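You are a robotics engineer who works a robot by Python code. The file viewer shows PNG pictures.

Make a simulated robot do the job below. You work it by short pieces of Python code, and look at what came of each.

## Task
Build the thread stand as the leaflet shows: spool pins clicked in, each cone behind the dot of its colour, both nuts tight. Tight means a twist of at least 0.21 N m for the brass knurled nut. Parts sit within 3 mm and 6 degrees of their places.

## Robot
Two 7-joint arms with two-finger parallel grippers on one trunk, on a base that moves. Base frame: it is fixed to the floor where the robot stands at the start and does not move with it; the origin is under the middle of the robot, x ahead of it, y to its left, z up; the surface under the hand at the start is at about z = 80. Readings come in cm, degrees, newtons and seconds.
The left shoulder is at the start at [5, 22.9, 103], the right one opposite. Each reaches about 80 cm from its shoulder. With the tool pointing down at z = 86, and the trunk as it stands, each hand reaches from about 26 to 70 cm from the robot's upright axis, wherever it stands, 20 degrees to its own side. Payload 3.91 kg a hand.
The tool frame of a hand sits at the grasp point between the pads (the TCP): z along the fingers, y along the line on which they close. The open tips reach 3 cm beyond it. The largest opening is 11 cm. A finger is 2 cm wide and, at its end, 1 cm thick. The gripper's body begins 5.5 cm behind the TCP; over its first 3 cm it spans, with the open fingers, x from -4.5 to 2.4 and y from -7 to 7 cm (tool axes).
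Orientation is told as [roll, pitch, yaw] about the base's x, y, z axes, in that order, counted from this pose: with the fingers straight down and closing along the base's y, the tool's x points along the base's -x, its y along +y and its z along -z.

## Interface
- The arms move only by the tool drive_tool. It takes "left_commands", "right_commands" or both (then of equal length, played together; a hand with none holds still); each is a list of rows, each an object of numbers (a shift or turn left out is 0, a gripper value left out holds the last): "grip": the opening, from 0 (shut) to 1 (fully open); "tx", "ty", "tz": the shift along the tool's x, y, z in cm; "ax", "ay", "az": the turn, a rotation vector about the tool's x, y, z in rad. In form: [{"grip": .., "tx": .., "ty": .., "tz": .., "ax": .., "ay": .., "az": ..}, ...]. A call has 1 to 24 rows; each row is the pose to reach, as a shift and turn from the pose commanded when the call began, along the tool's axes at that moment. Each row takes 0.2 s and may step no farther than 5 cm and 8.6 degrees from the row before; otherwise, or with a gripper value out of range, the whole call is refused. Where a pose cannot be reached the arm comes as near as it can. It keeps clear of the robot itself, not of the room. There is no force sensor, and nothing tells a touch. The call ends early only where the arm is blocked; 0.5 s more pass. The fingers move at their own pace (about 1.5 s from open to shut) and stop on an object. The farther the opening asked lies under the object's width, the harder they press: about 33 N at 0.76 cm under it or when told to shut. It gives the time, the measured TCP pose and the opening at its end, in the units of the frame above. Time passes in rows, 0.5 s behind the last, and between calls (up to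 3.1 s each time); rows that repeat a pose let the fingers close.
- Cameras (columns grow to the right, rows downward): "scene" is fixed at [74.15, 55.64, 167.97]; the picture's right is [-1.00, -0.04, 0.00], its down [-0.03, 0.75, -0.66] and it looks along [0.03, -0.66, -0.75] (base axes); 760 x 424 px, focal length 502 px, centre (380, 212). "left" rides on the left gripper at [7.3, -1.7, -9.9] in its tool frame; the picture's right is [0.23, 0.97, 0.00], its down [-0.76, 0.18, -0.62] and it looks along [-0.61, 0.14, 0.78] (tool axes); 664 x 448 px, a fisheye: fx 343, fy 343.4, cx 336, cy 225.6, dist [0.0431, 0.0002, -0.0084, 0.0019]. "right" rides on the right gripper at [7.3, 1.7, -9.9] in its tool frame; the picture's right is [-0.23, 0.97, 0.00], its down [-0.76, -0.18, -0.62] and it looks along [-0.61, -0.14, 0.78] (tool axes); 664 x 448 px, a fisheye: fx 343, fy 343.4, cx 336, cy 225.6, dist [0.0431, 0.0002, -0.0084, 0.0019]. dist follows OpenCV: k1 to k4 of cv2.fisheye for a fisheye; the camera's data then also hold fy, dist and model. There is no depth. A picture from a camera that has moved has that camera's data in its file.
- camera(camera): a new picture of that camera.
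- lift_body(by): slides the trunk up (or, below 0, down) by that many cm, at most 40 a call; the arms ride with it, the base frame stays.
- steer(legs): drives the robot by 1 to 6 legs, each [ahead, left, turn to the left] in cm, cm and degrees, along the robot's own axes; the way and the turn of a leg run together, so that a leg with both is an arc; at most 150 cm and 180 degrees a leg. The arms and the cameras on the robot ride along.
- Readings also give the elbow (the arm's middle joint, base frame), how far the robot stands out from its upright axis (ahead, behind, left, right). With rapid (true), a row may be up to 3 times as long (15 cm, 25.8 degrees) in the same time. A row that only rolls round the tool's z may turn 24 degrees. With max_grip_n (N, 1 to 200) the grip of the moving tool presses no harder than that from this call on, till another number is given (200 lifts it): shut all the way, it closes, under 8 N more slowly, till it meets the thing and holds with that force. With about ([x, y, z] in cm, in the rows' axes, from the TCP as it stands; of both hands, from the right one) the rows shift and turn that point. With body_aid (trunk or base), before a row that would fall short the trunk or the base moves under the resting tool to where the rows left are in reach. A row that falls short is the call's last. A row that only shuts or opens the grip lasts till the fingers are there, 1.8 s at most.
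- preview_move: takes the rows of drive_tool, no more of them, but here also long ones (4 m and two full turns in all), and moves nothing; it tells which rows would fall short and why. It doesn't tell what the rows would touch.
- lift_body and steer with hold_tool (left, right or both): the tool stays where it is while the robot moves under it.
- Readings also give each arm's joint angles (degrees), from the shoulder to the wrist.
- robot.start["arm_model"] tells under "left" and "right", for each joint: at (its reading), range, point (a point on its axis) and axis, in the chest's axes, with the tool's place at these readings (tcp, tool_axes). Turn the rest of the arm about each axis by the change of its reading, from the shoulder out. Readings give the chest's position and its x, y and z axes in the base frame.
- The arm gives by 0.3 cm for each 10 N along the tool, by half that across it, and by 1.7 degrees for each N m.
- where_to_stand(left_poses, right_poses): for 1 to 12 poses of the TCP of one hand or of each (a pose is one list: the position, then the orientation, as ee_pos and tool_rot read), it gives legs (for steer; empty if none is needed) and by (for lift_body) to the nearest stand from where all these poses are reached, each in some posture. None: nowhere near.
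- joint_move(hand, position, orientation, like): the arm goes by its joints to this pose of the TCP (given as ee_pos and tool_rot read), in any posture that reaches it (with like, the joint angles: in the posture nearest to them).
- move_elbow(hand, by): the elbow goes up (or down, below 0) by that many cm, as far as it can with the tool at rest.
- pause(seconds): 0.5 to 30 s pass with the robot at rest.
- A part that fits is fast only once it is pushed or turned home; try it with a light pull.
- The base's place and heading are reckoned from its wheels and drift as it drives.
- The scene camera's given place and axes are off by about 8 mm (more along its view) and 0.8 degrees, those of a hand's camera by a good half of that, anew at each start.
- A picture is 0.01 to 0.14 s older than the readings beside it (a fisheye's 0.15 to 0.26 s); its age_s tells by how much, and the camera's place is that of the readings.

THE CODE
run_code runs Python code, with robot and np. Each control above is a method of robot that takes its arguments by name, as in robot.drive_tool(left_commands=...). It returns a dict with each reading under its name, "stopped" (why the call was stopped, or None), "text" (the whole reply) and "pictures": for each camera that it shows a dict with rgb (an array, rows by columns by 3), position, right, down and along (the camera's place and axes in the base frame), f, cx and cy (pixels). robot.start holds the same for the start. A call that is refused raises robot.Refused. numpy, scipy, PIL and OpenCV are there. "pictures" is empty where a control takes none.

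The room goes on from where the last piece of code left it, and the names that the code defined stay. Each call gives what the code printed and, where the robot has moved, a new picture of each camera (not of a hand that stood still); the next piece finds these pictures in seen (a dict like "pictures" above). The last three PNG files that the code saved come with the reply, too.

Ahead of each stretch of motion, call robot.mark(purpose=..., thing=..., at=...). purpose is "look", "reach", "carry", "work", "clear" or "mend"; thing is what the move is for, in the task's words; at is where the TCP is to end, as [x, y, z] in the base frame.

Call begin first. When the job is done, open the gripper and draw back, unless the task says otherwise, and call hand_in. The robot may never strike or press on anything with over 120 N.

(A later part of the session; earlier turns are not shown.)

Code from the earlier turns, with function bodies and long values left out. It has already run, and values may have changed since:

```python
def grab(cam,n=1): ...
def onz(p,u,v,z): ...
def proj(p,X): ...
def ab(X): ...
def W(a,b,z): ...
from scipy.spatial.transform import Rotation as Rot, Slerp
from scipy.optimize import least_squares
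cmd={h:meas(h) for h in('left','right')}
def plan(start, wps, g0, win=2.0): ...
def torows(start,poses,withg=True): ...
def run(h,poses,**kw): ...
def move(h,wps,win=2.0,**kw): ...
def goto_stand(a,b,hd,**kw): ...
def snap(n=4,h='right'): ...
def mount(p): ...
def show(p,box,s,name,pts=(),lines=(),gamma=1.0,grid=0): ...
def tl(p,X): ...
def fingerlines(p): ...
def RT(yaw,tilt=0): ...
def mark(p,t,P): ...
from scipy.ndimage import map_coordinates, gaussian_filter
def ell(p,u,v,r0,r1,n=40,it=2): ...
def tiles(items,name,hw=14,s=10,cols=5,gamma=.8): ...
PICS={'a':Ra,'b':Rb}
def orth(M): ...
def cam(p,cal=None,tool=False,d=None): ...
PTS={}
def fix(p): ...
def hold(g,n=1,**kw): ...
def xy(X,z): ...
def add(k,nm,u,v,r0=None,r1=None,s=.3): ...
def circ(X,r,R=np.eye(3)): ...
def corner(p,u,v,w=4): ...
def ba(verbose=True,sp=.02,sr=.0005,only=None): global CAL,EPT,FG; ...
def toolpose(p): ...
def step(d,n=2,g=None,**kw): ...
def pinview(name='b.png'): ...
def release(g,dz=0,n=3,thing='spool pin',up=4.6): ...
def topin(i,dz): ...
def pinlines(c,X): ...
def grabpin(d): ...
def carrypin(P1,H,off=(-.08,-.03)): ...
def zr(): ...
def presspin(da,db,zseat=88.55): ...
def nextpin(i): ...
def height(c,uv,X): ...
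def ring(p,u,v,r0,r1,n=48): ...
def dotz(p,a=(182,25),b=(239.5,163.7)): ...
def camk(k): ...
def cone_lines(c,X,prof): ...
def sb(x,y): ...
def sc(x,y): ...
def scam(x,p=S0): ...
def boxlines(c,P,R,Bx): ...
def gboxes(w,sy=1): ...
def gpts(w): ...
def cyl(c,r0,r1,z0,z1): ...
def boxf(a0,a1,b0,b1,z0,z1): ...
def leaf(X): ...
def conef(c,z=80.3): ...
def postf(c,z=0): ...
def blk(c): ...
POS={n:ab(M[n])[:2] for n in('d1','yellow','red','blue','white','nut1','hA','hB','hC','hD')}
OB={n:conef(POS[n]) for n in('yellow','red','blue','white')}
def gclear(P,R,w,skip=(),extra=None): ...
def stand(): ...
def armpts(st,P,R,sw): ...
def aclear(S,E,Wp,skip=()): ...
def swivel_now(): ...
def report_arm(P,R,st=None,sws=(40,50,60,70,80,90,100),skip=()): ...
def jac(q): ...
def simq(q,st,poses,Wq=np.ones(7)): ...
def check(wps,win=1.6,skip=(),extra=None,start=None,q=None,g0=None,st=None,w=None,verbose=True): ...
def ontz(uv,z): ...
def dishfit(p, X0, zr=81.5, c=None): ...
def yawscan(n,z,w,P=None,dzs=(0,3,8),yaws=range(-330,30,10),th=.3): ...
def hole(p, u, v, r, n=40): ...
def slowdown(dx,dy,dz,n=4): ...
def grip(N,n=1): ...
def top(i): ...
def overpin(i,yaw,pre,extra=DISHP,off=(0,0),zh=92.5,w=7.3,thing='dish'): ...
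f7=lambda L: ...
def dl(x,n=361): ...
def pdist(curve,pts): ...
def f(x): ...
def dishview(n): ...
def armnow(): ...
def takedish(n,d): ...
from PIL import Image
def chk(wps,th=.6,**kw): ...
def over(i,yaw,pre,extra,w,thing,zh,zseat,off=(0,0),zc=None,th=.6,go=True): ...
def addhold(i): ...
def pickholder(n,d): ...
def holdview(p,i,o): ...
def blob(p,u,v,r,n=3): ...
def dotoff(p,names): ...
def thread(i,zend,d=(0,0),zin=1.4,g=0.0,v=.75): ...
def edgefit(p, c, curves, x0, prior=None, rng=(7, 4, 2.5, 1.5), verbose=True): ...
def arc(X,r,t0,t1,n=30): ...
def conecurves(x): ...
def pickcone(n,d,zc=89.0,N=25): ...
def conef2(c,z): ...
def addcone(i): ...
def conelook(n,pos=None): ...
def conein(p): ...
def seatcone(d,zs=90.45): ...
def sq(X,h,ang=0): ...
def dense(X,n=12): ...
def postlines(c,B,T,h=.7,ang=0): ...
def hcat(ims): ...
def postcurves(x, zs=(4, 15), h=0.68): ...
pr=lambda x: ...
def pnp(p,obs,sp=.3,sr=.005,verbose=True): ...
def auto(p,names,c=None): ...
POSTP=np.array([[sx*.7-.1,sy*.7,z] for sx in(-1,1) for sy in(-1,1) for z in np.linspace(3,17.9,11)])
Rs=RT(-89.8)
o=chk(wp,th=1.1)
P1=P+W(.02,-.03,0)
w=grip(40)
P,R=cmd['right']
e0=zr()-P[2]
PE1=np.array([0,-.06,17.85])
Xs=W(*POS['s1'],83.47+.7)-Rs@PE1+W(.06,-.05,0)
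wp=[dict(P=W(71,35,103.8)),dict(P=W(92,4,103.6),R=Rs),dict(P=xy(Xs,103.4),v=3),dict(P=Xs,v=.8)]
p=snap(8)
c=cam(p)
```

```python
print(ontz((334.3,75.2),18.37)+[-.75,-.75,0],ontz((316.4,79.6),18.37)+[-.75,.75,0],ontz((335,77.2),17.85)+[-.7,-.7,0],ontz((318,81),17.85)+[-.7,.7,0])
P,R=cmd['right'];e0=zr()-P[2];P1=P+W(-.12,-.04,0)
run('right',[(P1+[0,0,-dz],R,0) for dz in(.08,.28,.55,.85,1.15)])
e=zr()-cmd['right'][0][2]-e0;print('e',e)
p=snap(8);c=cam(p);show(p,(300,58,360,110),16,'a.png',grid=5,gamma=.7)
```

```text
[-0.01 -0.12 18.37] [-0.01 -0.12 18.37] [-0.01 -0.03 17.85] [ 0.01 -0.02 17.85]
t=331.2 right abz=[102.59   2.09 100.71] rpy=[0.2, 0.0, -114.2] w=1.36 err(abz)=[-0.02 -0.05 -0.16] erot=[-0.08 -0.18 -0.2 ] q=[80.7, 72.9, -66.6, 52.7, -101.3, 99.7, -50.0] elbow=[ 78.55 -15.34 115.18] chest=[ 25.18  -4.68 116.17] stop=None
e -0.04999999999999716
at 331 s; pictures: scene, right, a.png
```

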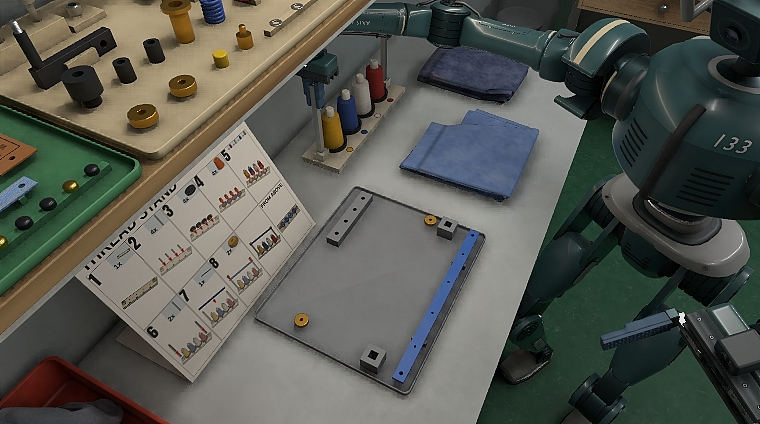

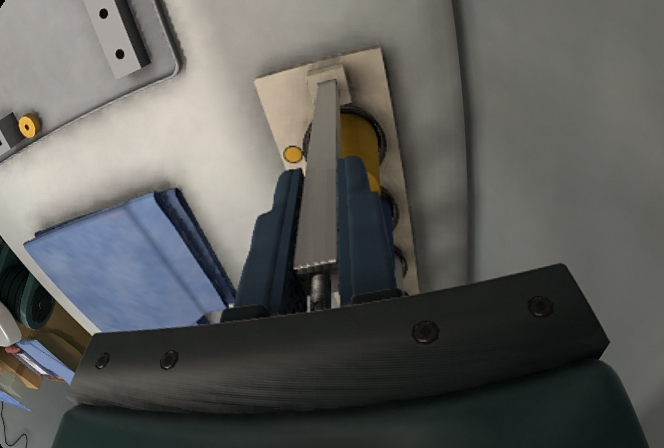

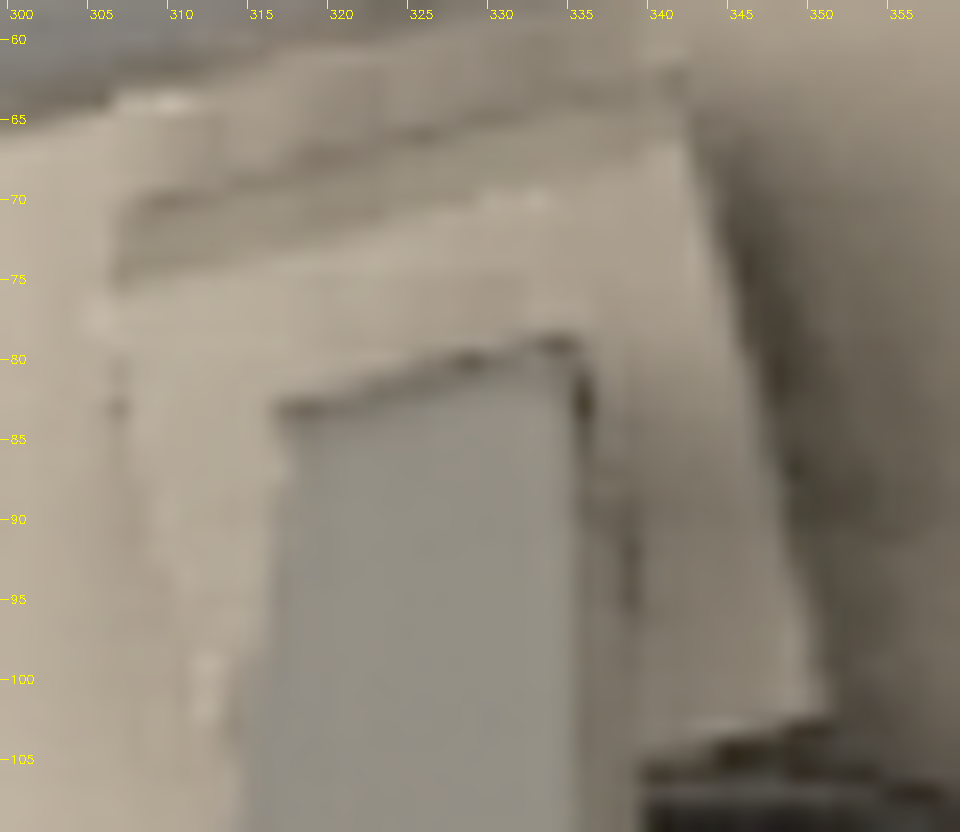

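```python
P,R=cmd['right'];P1=P.copy()
run('right',[(xy(P1,z),R,0) for z in(100.3,99.6,98.9,98.4,98.0,97.75)])
e=zr()-cmd['right'][0][2];print('e',e)
p=snap(8);c=cam(p);p['ep']=5;PICS['Is1']=p;show(p,(240,10,420,330),4,'a.png',grid=20,gamma=.7)
cc=pnp(p,auto(p,['ydot','rack1','rack2','nut2'])+[(n,corner(p,*proj(c,PTS[n]),3)) for n in('pc1','pc2')],sp=.15,sr=.003)
```

```text
t=332.8 right abz=[102.55   2.19  98.16] rpy=[0.3, 0.1, -114.2] w=1.36 err(abz)=[-0.06  0.05  0.41] erot=[-0.03 -0.31 -0.2 ] q=[76.9, 73.1, -67.0, 52.8, -99.5, 95.8, -49.9] elbow=[ 78.33 -15.36 114.37] chest=[ 25.13  -4.72 115.98] stop=None
e 0.4099999999999966
pnp d [0.01 0.15 0.08] [-0.13 -0.04  0.01] sd [0.04 0.05 0.06] [0.16 0.12 0.06] TCP [102.53   2.28  98.17] res [ 1.1  2.8  0.1 -0.   0.1 -0.1 -0.1 -0.1 -0.4 -0.3 -0.5 -0.1]
at 333 s; pictures: scene, right, a.png
```

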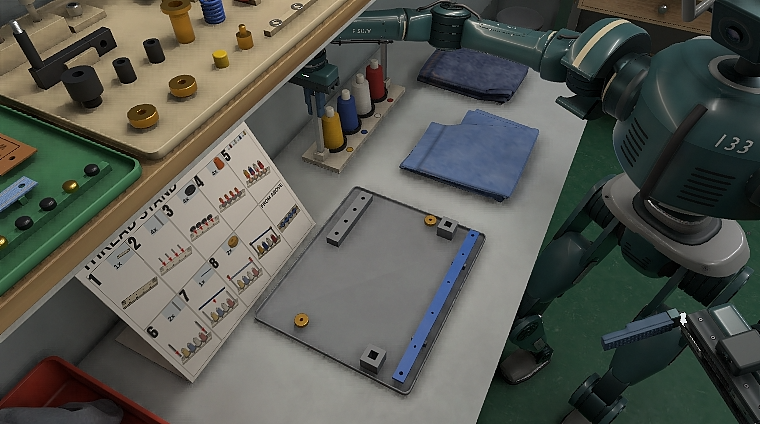

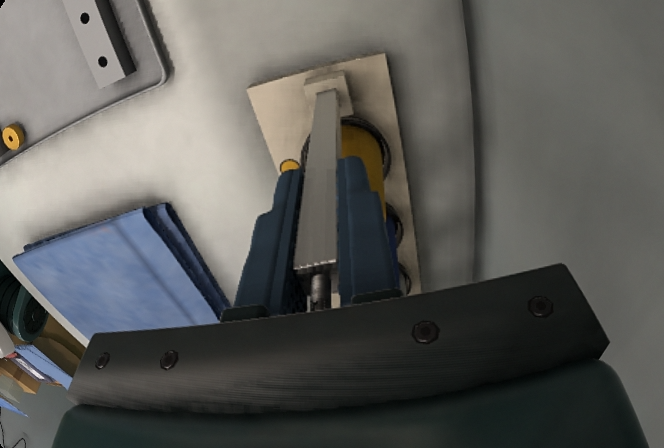

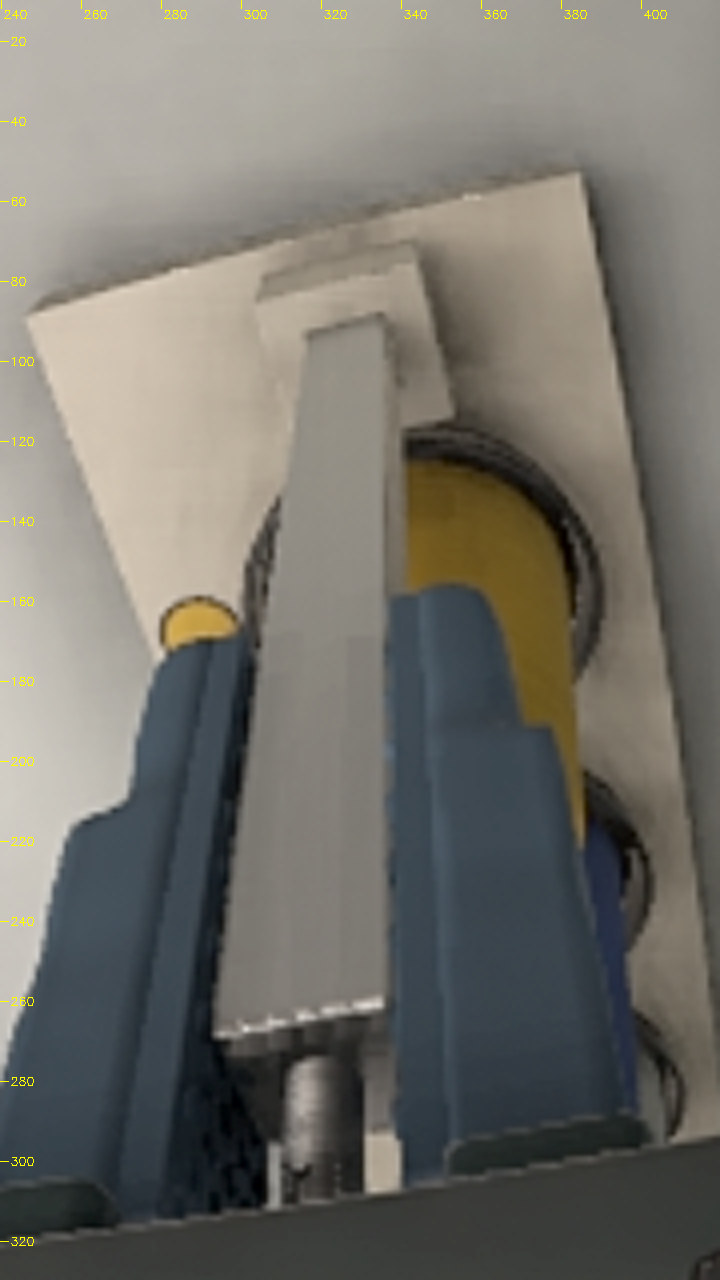

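```python
P,R=cmd['right'];mark('clear','square post',xy(P,103.3))
run('right',[(xy(P,98.25),R,0),(xy(P,98.25),R,.33),(xy(P,98.25),R,.33),(xy(P,99.3),R,.4),(xy(P,101.5),R,.4),(xy(P,103.0),R,.4),(xy(P,103.3),R,.4)])
p=snap(10);c=cam(p);p['ep']=5;PICS['Rs1']=p;print(ab(c['P']))
cc=pnp(p,auto(p,['ydot','rack1','rack2','nut2'])+[(n,corner(p,*proj(c,PTS[n]),3)) for n in('pc1','pc2')],sp=.15,sr=.003);p['c']=cc
s1=W(102.61,2.23,0)
show(p,(270,40,400,240),6,'a.png',lines=postlines(cc,xy(s1,83.47),xy(s1,100.5))+[proj(cc,circ(xy(s1,102.5),.19))],grid=10,gamma=.7)
show(p,(295,150,360,235),13,'b.png',grid=5,gamma=.8)
```

```text
t=334.9 right abz=[102.57   2.05 103.17] rpy=[-0.1, -0.2, -114.2] w=4.37 err(abz)=[-0.04 -0.09 -0.13] erot=[-0.14  0.17 -0.2 ] q=[84.3, 71.7, -65.5, 50.8, -103.8, 103.7, -51.2] elbow=[ 78.75 -14.76 115.64] chest=[ 25.13  -4.66 116.08] stop=None
[102.54   2.05 103.1 ]
pnp d [0.07 0.12 0.  ] [ 0.08 -0.03  0.01] sd [0.05 0.06 0.06] [0.14 0.13 0.06] TCP [102.61   2.17 103.1 ] res [ 0.2 -0.2 -0.   0.1  0.1  0.  -0.1 -0.1  0.1 -0.  -0.3  0.1]
at 335 s; pictures: scene, right, a.png, b.png
```

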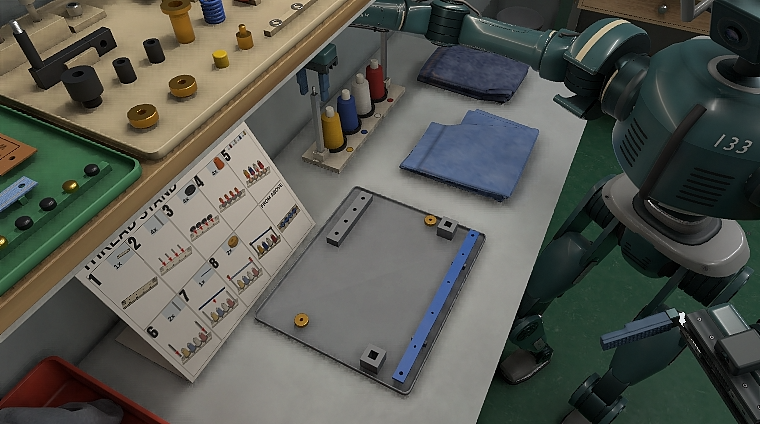

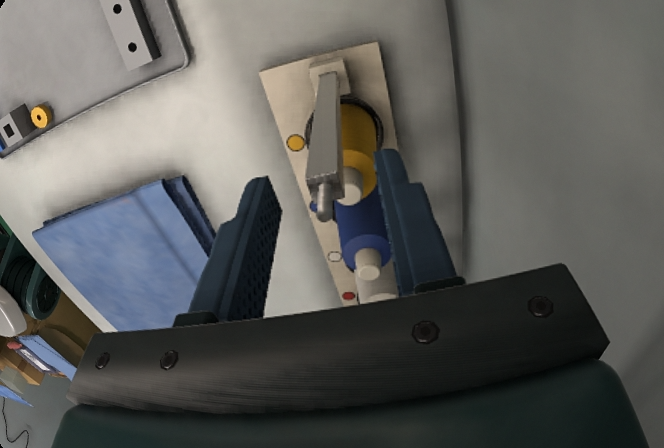

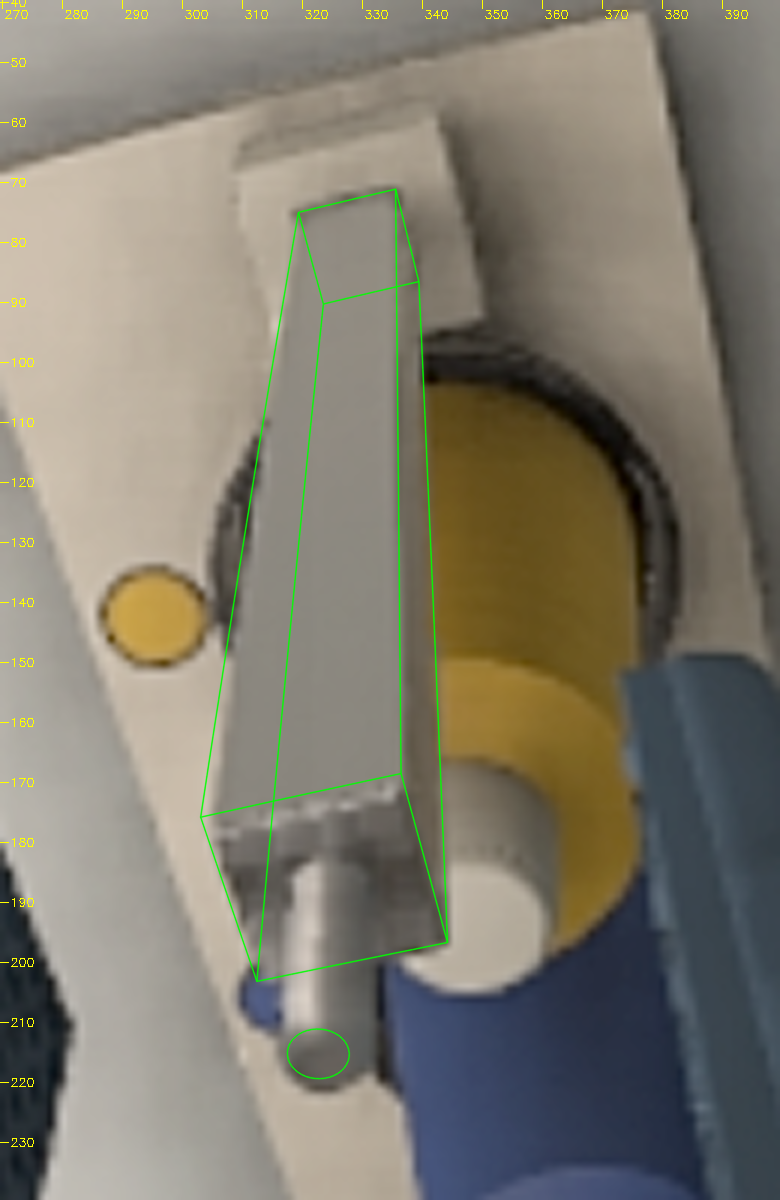

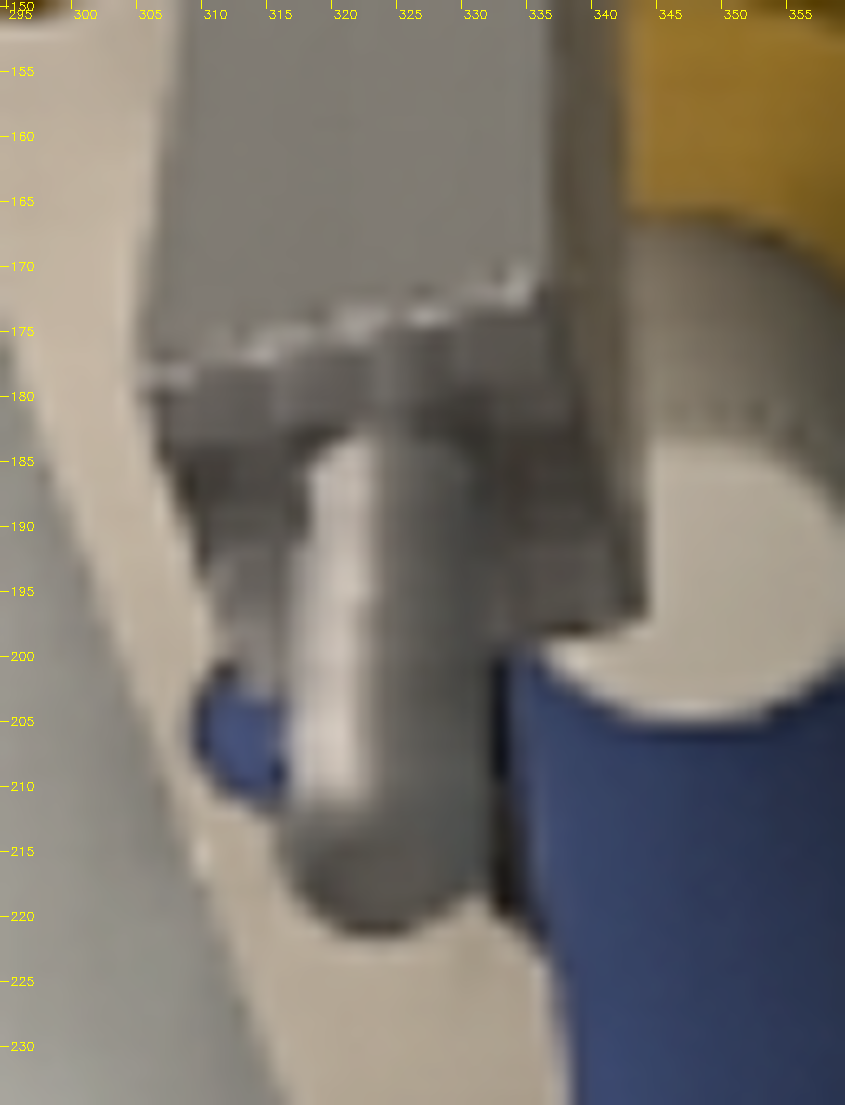

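```python
OB['P1']=postf(POS['s1'],.1)
# bar holes: e2, g4,g3,g2,g1, e1
e2=PTS['barh2'];u=W(.5,35.6,0);u/=np.linalg.norm(u)
BH=dict(barh2=0,barh=5.8,bg3=13.8,bg2=21.8,bg1=29.8,barh1=35.6)
for n,s in BH.items():
    if n not in PTS: PTS[n]=e2+u*s
ims=[]
for k,box in [('Lp1',(220,50,380,320)),('Lblue',(150,0,340,320)),('Lred',(130,0,320,320)),('Lwhite',(130,40,350,320))]:
    p=PICS[k];c=cam(p);ims.append(show(p,box,2.4 if False else 2,None,pts=[proj(c,PTS[n]) for n in BH],grid=50,gamma=.8))
Image.fromarray(hcat(ims)).save('a.png')
show(PICS['Lblue'],(160,0,260,80),10,'b.png',grid=10,gamma=.7)
show(PICS['hB'],(60,175,190,320),7,'c.png',grid=10,gamma=.7)
```

```text
at 335 s; pictures: a.png, b.png, c.png
```

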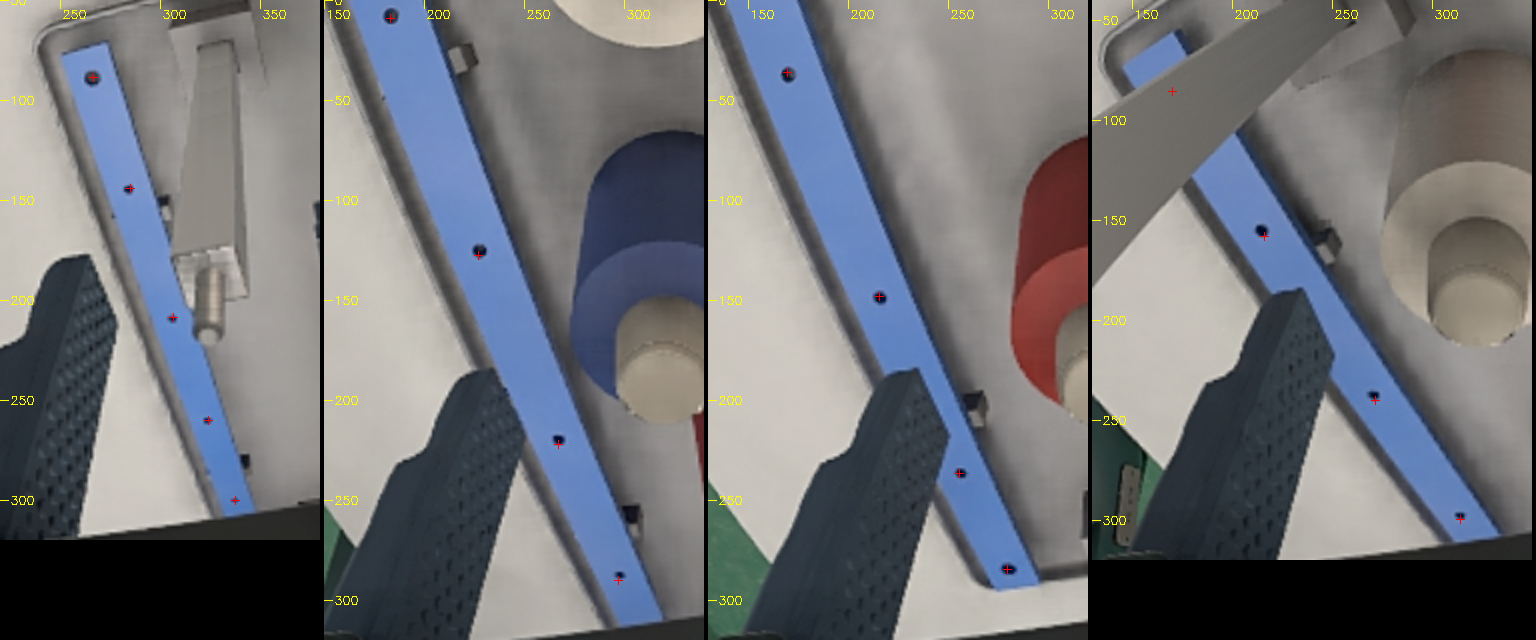

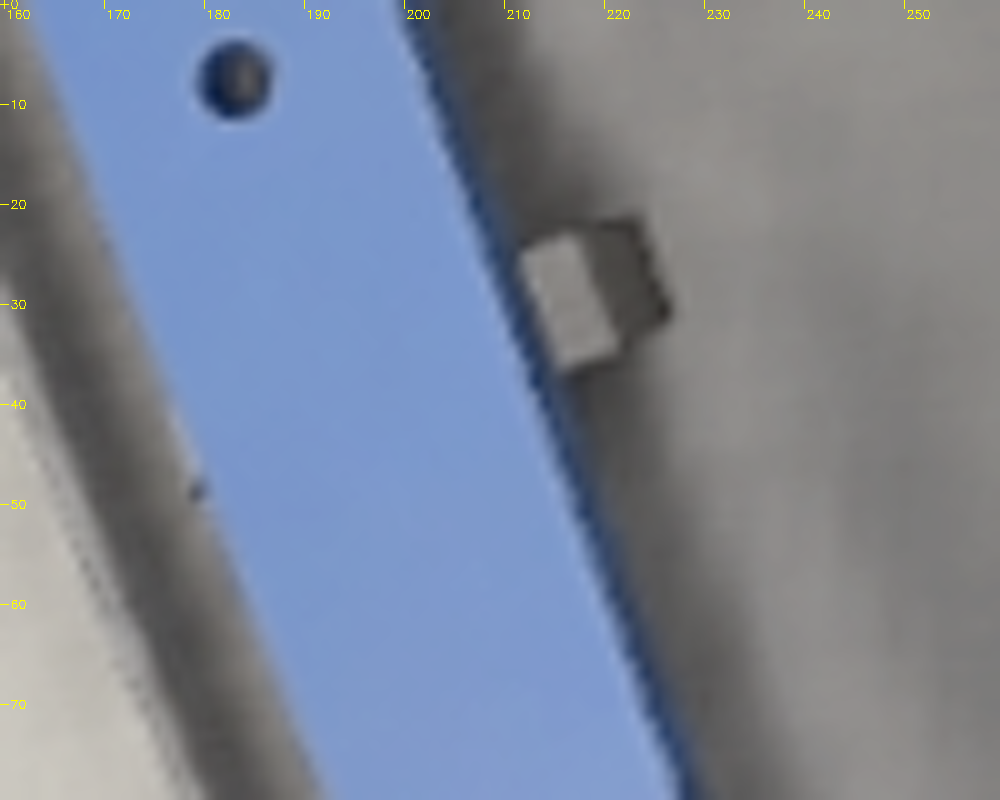

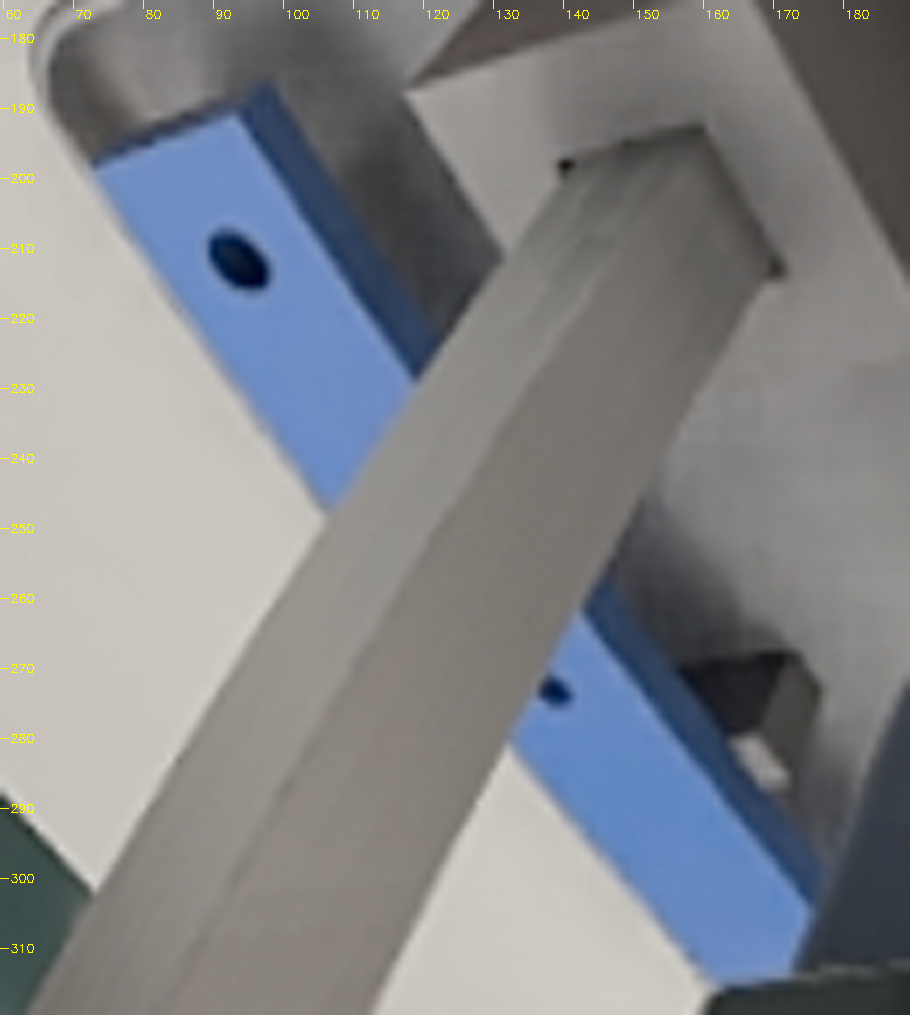

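```python
ch=cam(PICS['hB']);T=onz(ch,93.5,190.3,82.14);print(ab(T),ab(onz(ch,72.5,198.3,82.14)),height(ch,T,(98.6,186.2)) if False else [ab(onz(ch,98.6,186.2,z)) for z in(81.4,81.55,81.7)])
print('hole',ell(PICS['Lp1'],265.7,88.7,1.5,7),ell(PICS['Gp2'],258,116.7,1.5,8))
for k,uv in(('Lp1',(265.7,88.7)),('Gp2',(258,116.7))):
    c=cam(PICS[k]);X=onz(c,*uv,82.14);print(ab(X),np.linalg.norm(proj(c,X+W(.35,0,0))-proj(c,X)),np.linalg.norm(proj(c,X+W(0,.35,0))-proj(c,X)))
print(OB['rim'],[ (c_.cell_contents) for f in OB['rim'] for c_ in f.__closure__])
print([[c_.cell_contents for c_ in f.__closure__] for f in OB['shelf']],OB['shelf'][0].__code__.co_freevars)
c=cam(PICS['Lblue'])
show(PICS['Lblue'],(160,60,290,220),6,'a.png',grid=10,gamma=.8,lines=[proj(c,np.array([W(a+.014*(b-27.6),b,z) for b in np.arange(24,35)])) for a,z in((57.0,81.0),(58.1,82.14),(60.4,82.14))])
BC=(PTS['bg3']+PTS['bg2'])/2;print(ab(BC))
BARP=np.array([[x_,y_,z_] for x_ in np.linspace(-19.7,19.7,60) for y_ in(-1.15,1.15) for z_ in(2.15,2.75)])
Rb=RT(-90.8);P,R=cmd['right']
wp=[dict(P=P+W(0,5,.3),v=3),dict(P=W(93,13,102)),dict(P=W(62,26,93),R=Rb),dict(P=xy(BC,89.5),v=3),dict(P=xy(BC,86.3),v=2)]
o=check(wp)
o=check([dict(P=xy(BC,84.3),v=1,g=.33)],**o,skip=['bar'])
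SM=W(102.69,-15.58,0)
w2=[dict(P=xy(BC,88),v=2),dict(P=W(64,20,93)),dict(P=W(76,-4,98)),dict(P=W(91,-15.6,102.5),R=RT(-89.8)),dict(P=W(96,-15.6,106.3),v=3),dict(P=xy(SM,106.3),v=2.5),dict(P=xy(SM,105.8),v=1)]
o=check(w2,**o,skip=['bar','rim'],extra=BARP,w=2.3)
```

```text
[60.62 46.78 82.14] [58.41 46.77 82.14] [array([60.45, 46.65, 81.4 ]), array([60.61, 46.7 , 81.55]), array([60.76, 46.76, 81.7 ])]
hole (array([265.66,  88.7 ]), array([4.07, 3.63]), np.float64(0.06674113351658797)) (array([257.85, 116.65]), array([4.48, 4.2 ]), np.float64(0.0885266981309614))
[59.41 45.4  82.14] 3.7562979067509987 3.7344184412747667
[59.07  9.71 82.14] 4.274373797390669 4.257479232366423
[<function boxf.<locals>.f at 0x7f44ecef6200>, <function boxf.<locals>.f at 0x7f44ecef62a0>, <function boxf.<locals>.f at 0x7f44ecef6340>, <function boxf.<locals>.f at 0x7f44ecee3ec0>] [56.6, 90.8, 47.5, 48, 80, 81, 56.6, 90.8, 7, 7.5, 80, 81, 56.6, 57.1, 7, 48, 80, 81, 90.3, 90.8, 7, 48, 80, 81]
[[78.5, 200, -100, 100, 133, 140], [79, 84, -100, 100, 131.8, 134]] ('a0', 'a1', 'b0', 'b1', 'z0', 'z1')
[59.25 27.63 82.14]
18 rows; hand (1.37, 'bar', 17) arm (6.2, 'shelf', 1) joint margin (11, 0) reach 57.6 end q [  64.   38.  -77.  102. -110.   91.   34.] elbow [ 74.1   1.5 105.4]
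4 rows; hand (0.3, 'rim', 3) arm (16.4, 'post2blk', 3) joint margin (24, 0) reach 42.1 end q [  63.   38.  -78.  100. -112.   89.   33.] elbow [ 73.8   1.4 104.6]
23 rows; hand (0.67, 'P1', 20) arm (3.4, 'shelf', 19) joint margin (10, 21) reach 55.9 end q [ 62.  94. -46.  55. -98. 105. -67.] elbow [ 75.2 -25.2 117.5]
at 335 s; pictures: a.png
```

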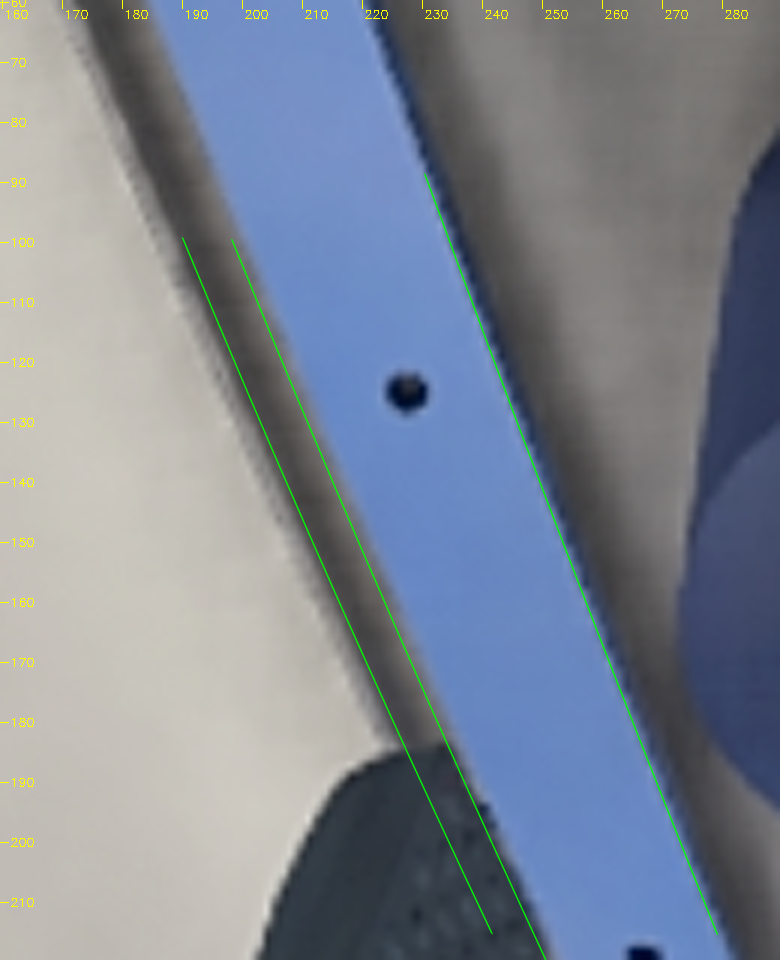

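```python
wp=[dict(P=P+W(0,5,.3),v=3,g=.4),dict(P=W(93,13,102)),dict(P=W(62,26,93),R=Rb,g=.36),dict(P=xy(BC,89.5),v=3),dict(P=xy(BC,86.3),v=2)]
chk(wp,th=1.1)
mark('reach','blue bar',xy(BC,84.3))
move('right',wp,win=1.6)
p=snap(10);c=cam(p);print(ab(c['P']));p['ep']=5;PICS['Lbar']=p
show(p,(0,0,664,448),2,'a.png',pts=[proj(c,PTS[n]) for n in [*BH,'nut2','rack1','rack2','rack3','rack4']],grid=50,gamma=.8)
```

```text
18 rows; hand (1.23, 'bar', 17) arm (6.2, 'shelf', 1) joint margin (11, 0) reach 57.6 end q [  64.   38.  -77.  102. -110.   91.   34.] elbow [ 74.1   1.5 105.4]
t=339.0 right abz=[59.16 27.66 86.26] rpy=[0.1, 0.1, -114.8] w=3.96 err(abz)=[-0.09  0.03 -0.04] erot=[ 0.05 -0.13  0.2 ] q=[66.7, 37.4, -79.4, 101.3, -108.8, 89.8, 34.4] elbow=[ 74.16   1.92 106.09] chest=[ 25.23  -4.72 115.95] stop=None
[59.07 27.67 86.15]
at 339 s; pictures: scene, right, a.png
```

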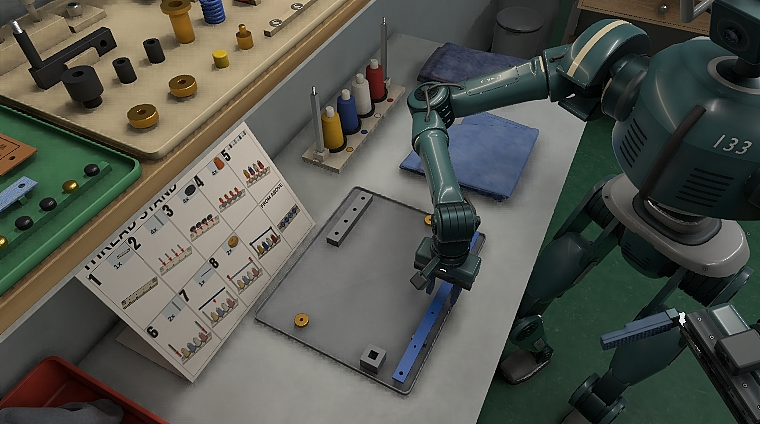

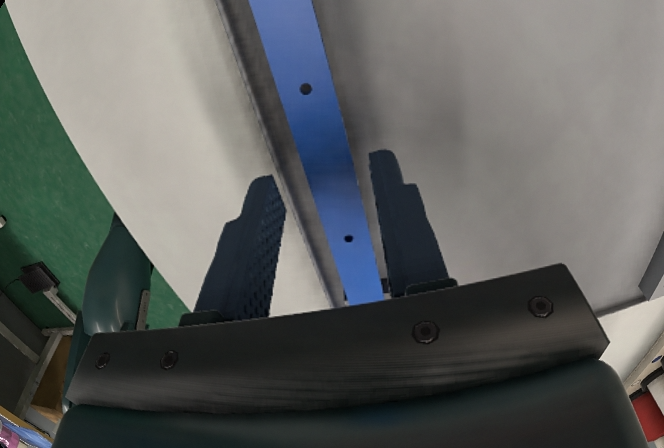

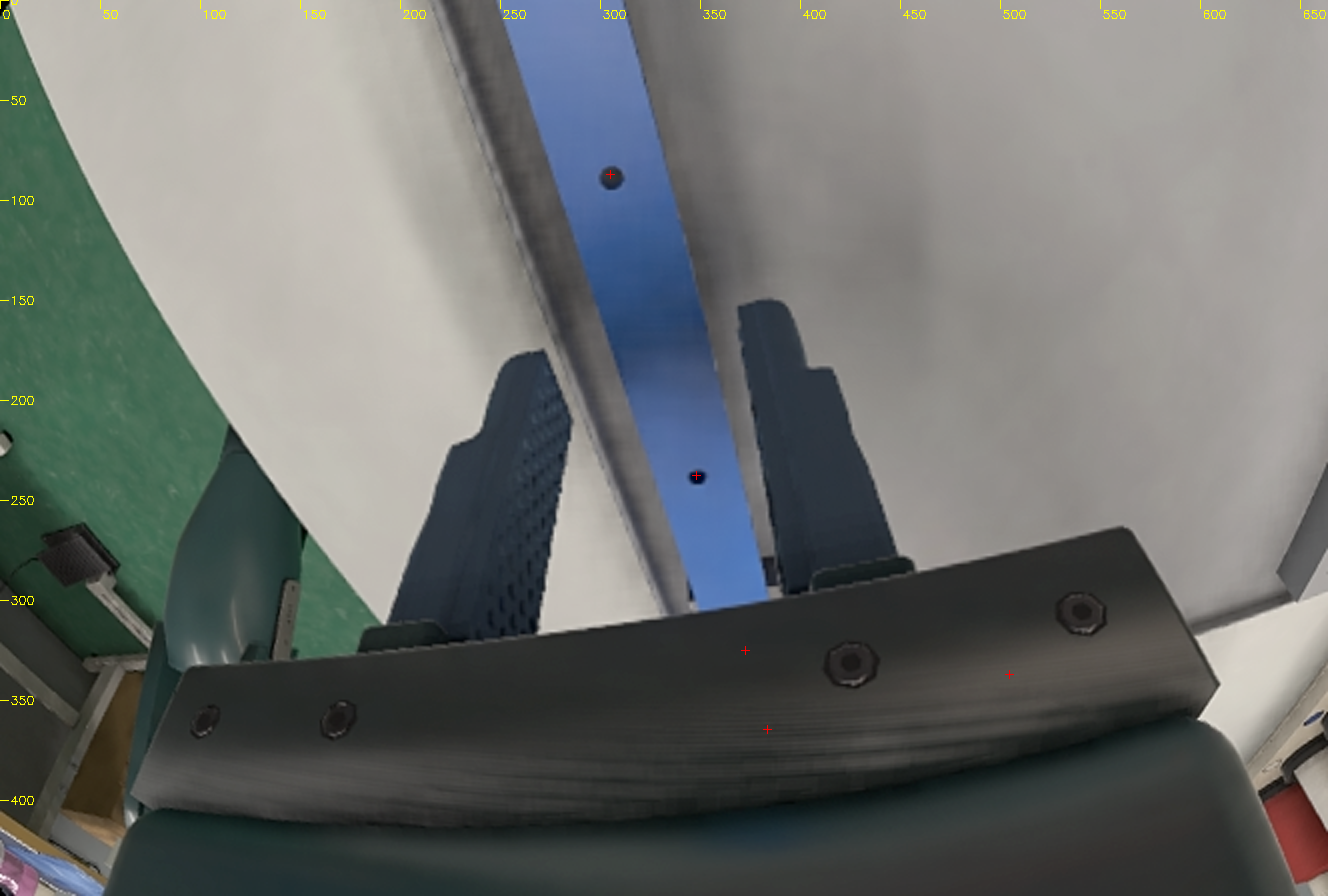

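```python
def barfit(p,x0,verbose=True,seg=((-3,7.3),(-6.5,7.3)),fixpitch=None):
    # x: x,y,z of centre of top face (tool), yaw(deg), pitch(deg), half width
    ct=cam(p,tool=True)
    def pose(x): return np.array(x[:3]),Rot.from_euler('ZY',[x[3],x[4]],degrees=True).as_matrix()
    def cur(x):
        C,Rm=pose(x);return [np.array([C+Rm@[s,sg*x[5],0] for s in np.linspace(a0,a1,30)]) for sg in(-1,1) for a0,a1 in((-6.0,-2.5),(2,7.0))]
    C,Rm=pose(x0);hs=[]
    for s in(4,-4):
        u,v=proj(ct,C+Rm@[s,0,0]);r=np.linalg.norm(proj(ct,C+Rm@[s,.25,0])-[u,v])
        im=p['rgb'][int(v)-9:int(v)+10,int(u)-9:int(u)+10].astype(float)[...,2];im=gaussian_filter(im,2);j,i=np.unravel_index(im.argmin(),im.shape)
        uv,ax,e=ell(p,int(u)-9+i,int(v)-9+j,r*.4,r*1.6,it=3);hs.append(uv)
    def pr(x):
        C,Rm=pose(x);r=np.concatenate([(proj(ct,C+Rm@[s,0,0])-h)*3 for s,h in zip((4,-4),hs)])
        return np.concatenate([r,[(x[5]-1.1)*30,(x[4]-(fixpitch or 0))*(3 if fixpitch is not None else .02)]])
    x=least_squares(pr,x0).x
    x,E=edgefit(p,ct,cur,x,prior=pr,rng=(3,2,1.5),verbose=False)
    if verbose: print('bar in tool',x.round(3),'holes',hs,'res',pr(x)[:4]/3)
    return x,[proj(ct,X) for X in cur(x)],hs
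xb,L,hs=barfit(p,[0,.15,4.0,0,0,1.1],fixpitch=0)
xb2,L,hs=barfit(p,[0,.15,4.0,0,0,1.1])
show(p,(220,0,440,320),3,'a.png',lines=L,pts=hs,grid=20)
```

```text
bar in tool [-0.13  0.18  4.    0.25 -0.04  1.1 ] holes [array([305.37,  88.61]), array([348.28, 238.35])] res [-0.07  0.02  0.16 -0.02]
bar in tool [-0.14  0.18  4.03  0.21 -0.28  1.11] holes [array([305.37,  88.61]), array([348.28, 238.35])] res [-0.07  0.01  0.16 -0.02]
at 339 s; pictures: a.png
```

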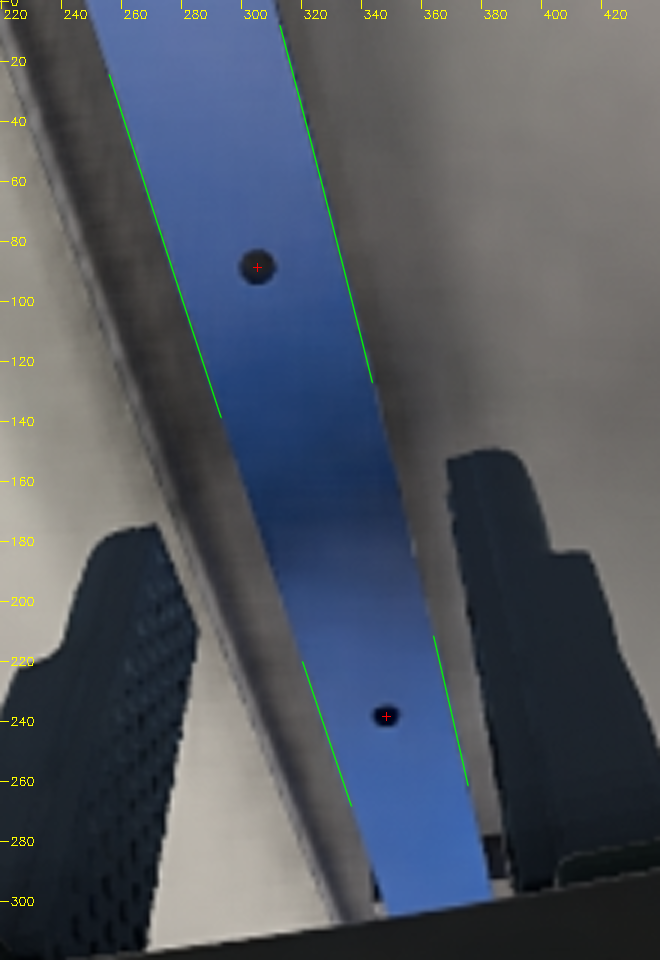

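```python
P,R=cmd['right'];P1=P+R@[-.12,.17,0];e0=zr()-P[2]
run('right',[(P1+[0,0,-dz],R,.33) for dz in(.6,1.2,1.6,1.82)])
print('e',zr()-cmd['right'][0][2]-e0)
p=snap(4);xb,L,hs=barfit(p,[0,0,2.2,0.2,0,1.1],fixpitch=0)
if xb[2]>2.42 or xb[2]<1.8: raise RuntimeError('height')
w=grip(60);p=snap(10);p['ep']=5;PICS['Gbar']=p;xb,L,hs=barfit(p,xb,fixpitch=0);barfit(p,xb)
show(p,(220,0,440,320),3,'a.png',lines=L,pts=hs,grid=20)
```

```text
t=340.1 right abz=[59.36 27.58 84.42] rpy=[0.1, 0.0, -115.3] w=3.67 err(abz)=[-0.06  0.07 -0.06] erot=[-0.04 -0.09 -0.3 ] q=[65.0, 37.4, -80.3, 100.2, -110.5, 87.8, 34.2] elbow=[ 74.09   1.56 105.38] chest=[ 25.23  -4.72 115.95] stop=None
e -0.020000000000010232
bar in tool [ 0.02  0.01  2.38 -0.17 -0.06  1.11] holes [array([295.26,  98.52]), array([345.98, 258.54])] res [ 0.09 -0.03  0.04 -0.01]
t=340.9 right abz=[59.36 27.59 84.42] rpy=[0.0, 0.0, -115.3] w=2.14 err(abz)=[-0.06  0.08 -0.06] erot=[ 0.   0.  -0.3] q=[65.0, 37.4, -80.2, 100.2, -110.4, 87.8, 34.1] elbow=[ 74.09   1.56 105.38] chest=[ 25.23  -4.72 115.95] stop=None
bar in tool [ 0.08  0.03  1.98 -0.16 -0.09  1.09] holes [array([294.19, 100.19]), array([354.53, 263.48])] res [ 0.03 -0.01 -8.21 -0.01]
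bar in tool [ 0.1   0.06  1.93 -0.34  0.23  1.08] holes [array([294.2 , 100.21]), array([354.51, 263.47])] res [ 0.13 -0.02 -7.4  -0.01]
at 341 s; pictures: scene, right, a.png
```

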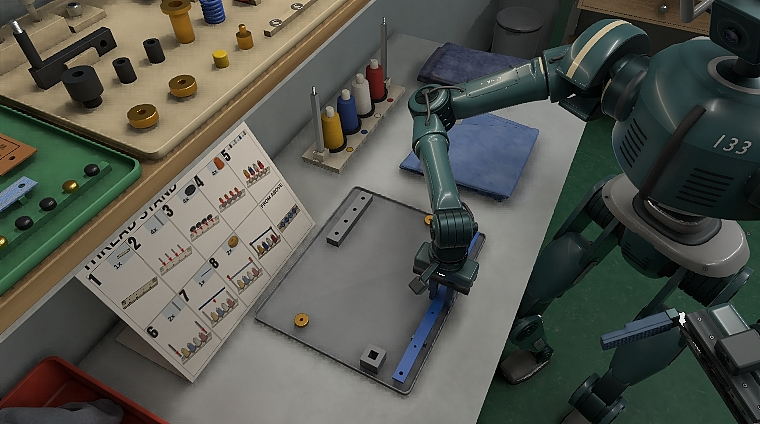

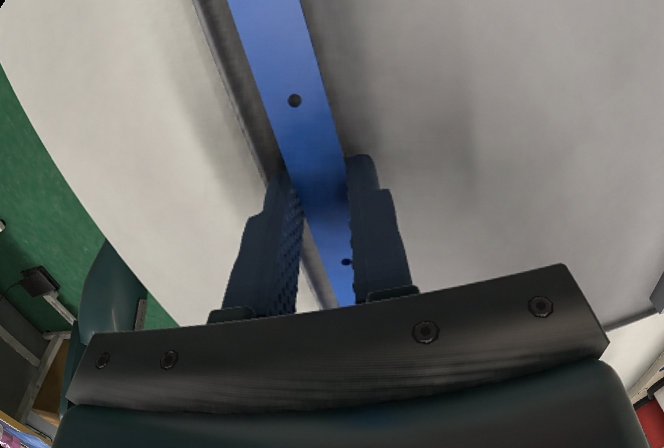

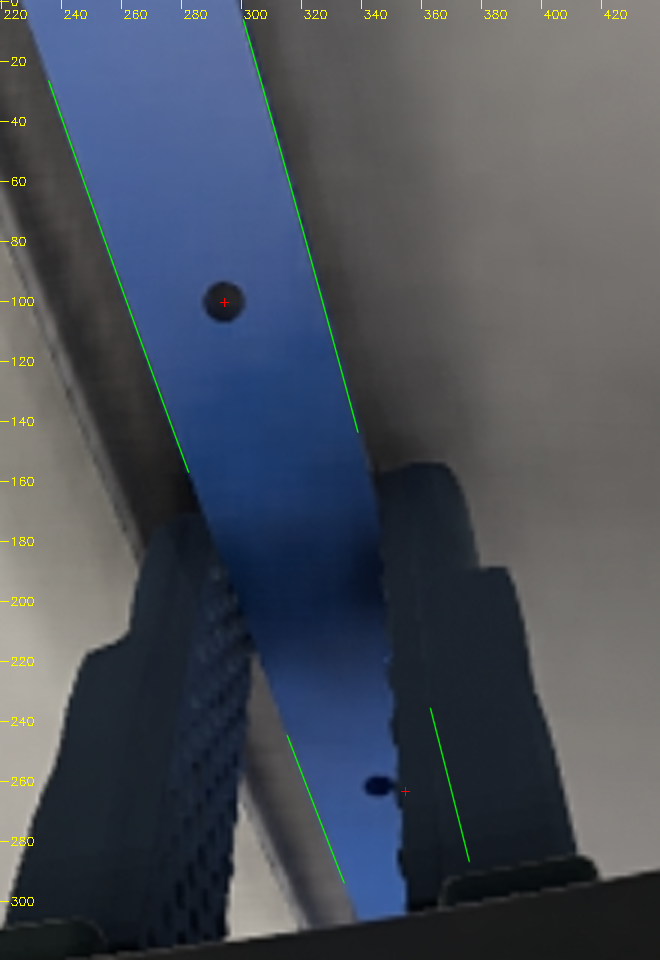

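```python
def barfit2(p,x0,fixpitch=None,h0=((294.2,100.2),(345.5,261.5)),verbose=True):
    ct=cam(p,tool=True)
    def pose(x): return np.array(x[:3]),Rot.from_euler('ZY',[x[3],x[4]],degrees=True).as_matrix()
    def cur(x):
        C,Rm=pose(x);return [np.array([C+Rm@[s,sg*x[5],0] for s in np.linspace(a0,a1,30)]) for sg,a0,a1 in((-1,-6.0,-2.5),(-1,2,7.0),(1,2,7.0))]
    hs=[ell(p,*h0[0],3,10,it=3)[0],ell(p,*h0[1],1.5,5.8,it=3)[0]]
    def pr(x):
        C,Rm=pose(x);r=np.concatenate([(proj(ct,C+Rm@[s,0,0])-h)*3 for s,h in zip((4,-4),hs)])
        return np.concatenate([r,[(x[5]-1.105)*100,(x[4]-(fixpitch or 0))*(3 if fixpitch is not None else .02)]])
    x=least_squares(pr,x0).x
    x,E=edgefit(p,ct,cur,x,prior=pr,rng=(3,2,1.5),verbose=False)
    if verbose: print('bar in tool',x.round(3),'holes',hs,'res',pr(x)[:4]/3)
    return x,[proj(ct,X) for X in cur(x)],hs
xb,L,hs=barfit2(p,[0,0,2.2,0,0,1.1],fixpitch=0);barfit2(p,xb)
OB.pop('bar')
BARP=np.array([[x_,y_,z_] for x_ in np.linspace(-19.3,19.3,60) for y_ in(-1.1,1.1) for z_ in(xb[2],xb[2]+.6)])
S1,S2=W(102.64,2.23,102.6),W(102.74,-33.39,102.6);SM=(S1+S2)/2;yawS=np.degrees(np.arctan2(*ab(S1-S2)[[1,0]]))-180;print(yawS)
Rp=RT(yawS+xb[3]);Xp=xy(SM,102.6+.75)-Rp@[xb[0],xb[1],xb[2]+.6];print(ab(Xp))
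P,R=cmd['right']
w2=[dict(P=xy(P,85),v=.7),dict(P=xy(P,88),v=2),dict(P=W(64,20,93),v=3.5),dict(P=W(76,-4,98),v=3.8),dict(P=W(91,-15.6,102.5),R=Rp,v=3.8),dict(P=W(95.5,-15.6,106.7),v=3),dict(P=xy(Xp,106.7),v=2.2),dict(P=Xp,v=.6)]
o=chk(w2,skip=['rim'],extra=BARP,w=2.2,th=.4,win=2.0)
rows=torows(cmd['right'],plan(cmd['right'],w2,0,2.0)[::2]);print(robot.preview_move(right_commands=rows)['text'])
```

```text
bar in tool [ 0.03 -0.01  2.17 -0.13 -0.02  1.11] holes [array([294.19, 100.19]), array([345.58, 261.52])] res [ 0.03 -0.01  0.05 -0.01]
bar in tool [ 0.03 -0.01  2.17 -0.14 -0.07  1.11] holes [array([294.19, 100.19]), array([345.58, 261.52])] res [ 0.03 -0.02  0.06 -0.  ]
-89.83914758846973
[102.69 -15.61 106.12]
26 rows; hand (0.82, 'P1', 25) arm (3.0, 'shelf', 21) joint margin (9, 23) reach 56.0 end q [  66.   93.  -48.   55. -100.  106.  -67.] elbow [ 75.3 -25.  117.2]
every row is in reach
at 341 s; pictures: scene
```

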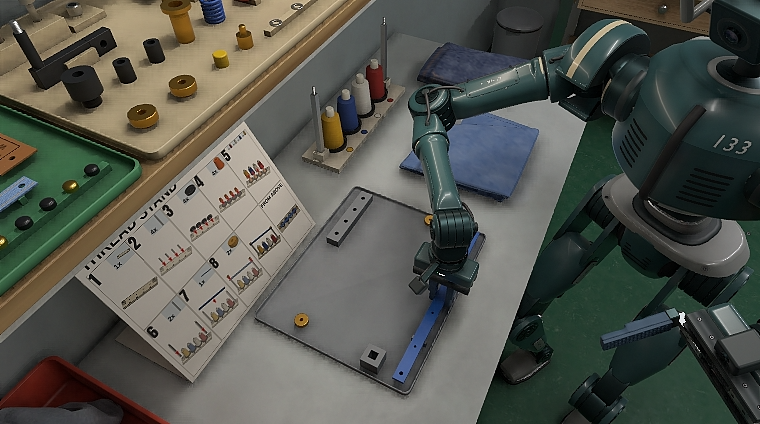

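```python
w2=[dict(P=xy(P,85),v=.7),dict(P=xy(P,88),v=2),dict(P=W(64,20,93),v=3.5),dict(P=W(76,-4,98),v=3.8),dict(P=W(91,-15.6,102.5),R=Rp,v=3.8),dict(P=W(97,-15.6,106.5),v=2.6)]
chk(w2,skip=['rim'],extra=BARP,w=2.2,th=1,win=2.0)
mark('carry','blue bar',xy(Xp,103.4))
move('right',w2,win=2.0)
p=snap(12);c=cam(p);p['ep']=5;PICS['Fbar']=p;print(ab(c['P']))
xb,L,hs=barfit2(p,xb)
show(p,(0,0,664,448),2,'a.png',pts=[proj(c,PTS[n]) for n in('ydot','bdot','wdot','rdot','pc3','pc4','s2a')],lines=postlines(c,xy(S2,83.47),xy(S2,100.6)),grid=50,gamma=.7)
ps=grab('scene',10);show(ps,(280,0,420,130),7,'b.png',gamma=.7,grid=10)
```

```text
23 rows; hand (2.71, 'post1blk', 0) arm (3.2, 'shelf', 22) joint margin (14, 22) reach 50.5 end q [ 68. 106. -58.  76. -86. 101. -56.] elbow [ 71.5 -30.4 119.6]
t=346.1 right abz=[ 96.87 -15.61 106.3 ] rpy=[-0.1, 0.0, -114.0] w=2.14 err(abz)=[-0.13 -0.01 -0.2 ] erot=[0.04 0.09 0.17] q=[67.6, 105.6, -57.9, 76.8, -86.6, 101.7, -55.4] elbow=[ 71.58 -30.75 119.43] chest=[ 25.24  -4.78 115.73] stop=None
[ 96.89 -15.58 106.26]
bar in tool [0.08 0.04 2.05 0.17 0.88 1.1 ] holes [array([294.33, 100.09]), array([345.8, 261.6])] res [ 0.68 -0.01  0.06 -0.01]
at 346 s; pictures: scene, right, a.png, b.png
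```

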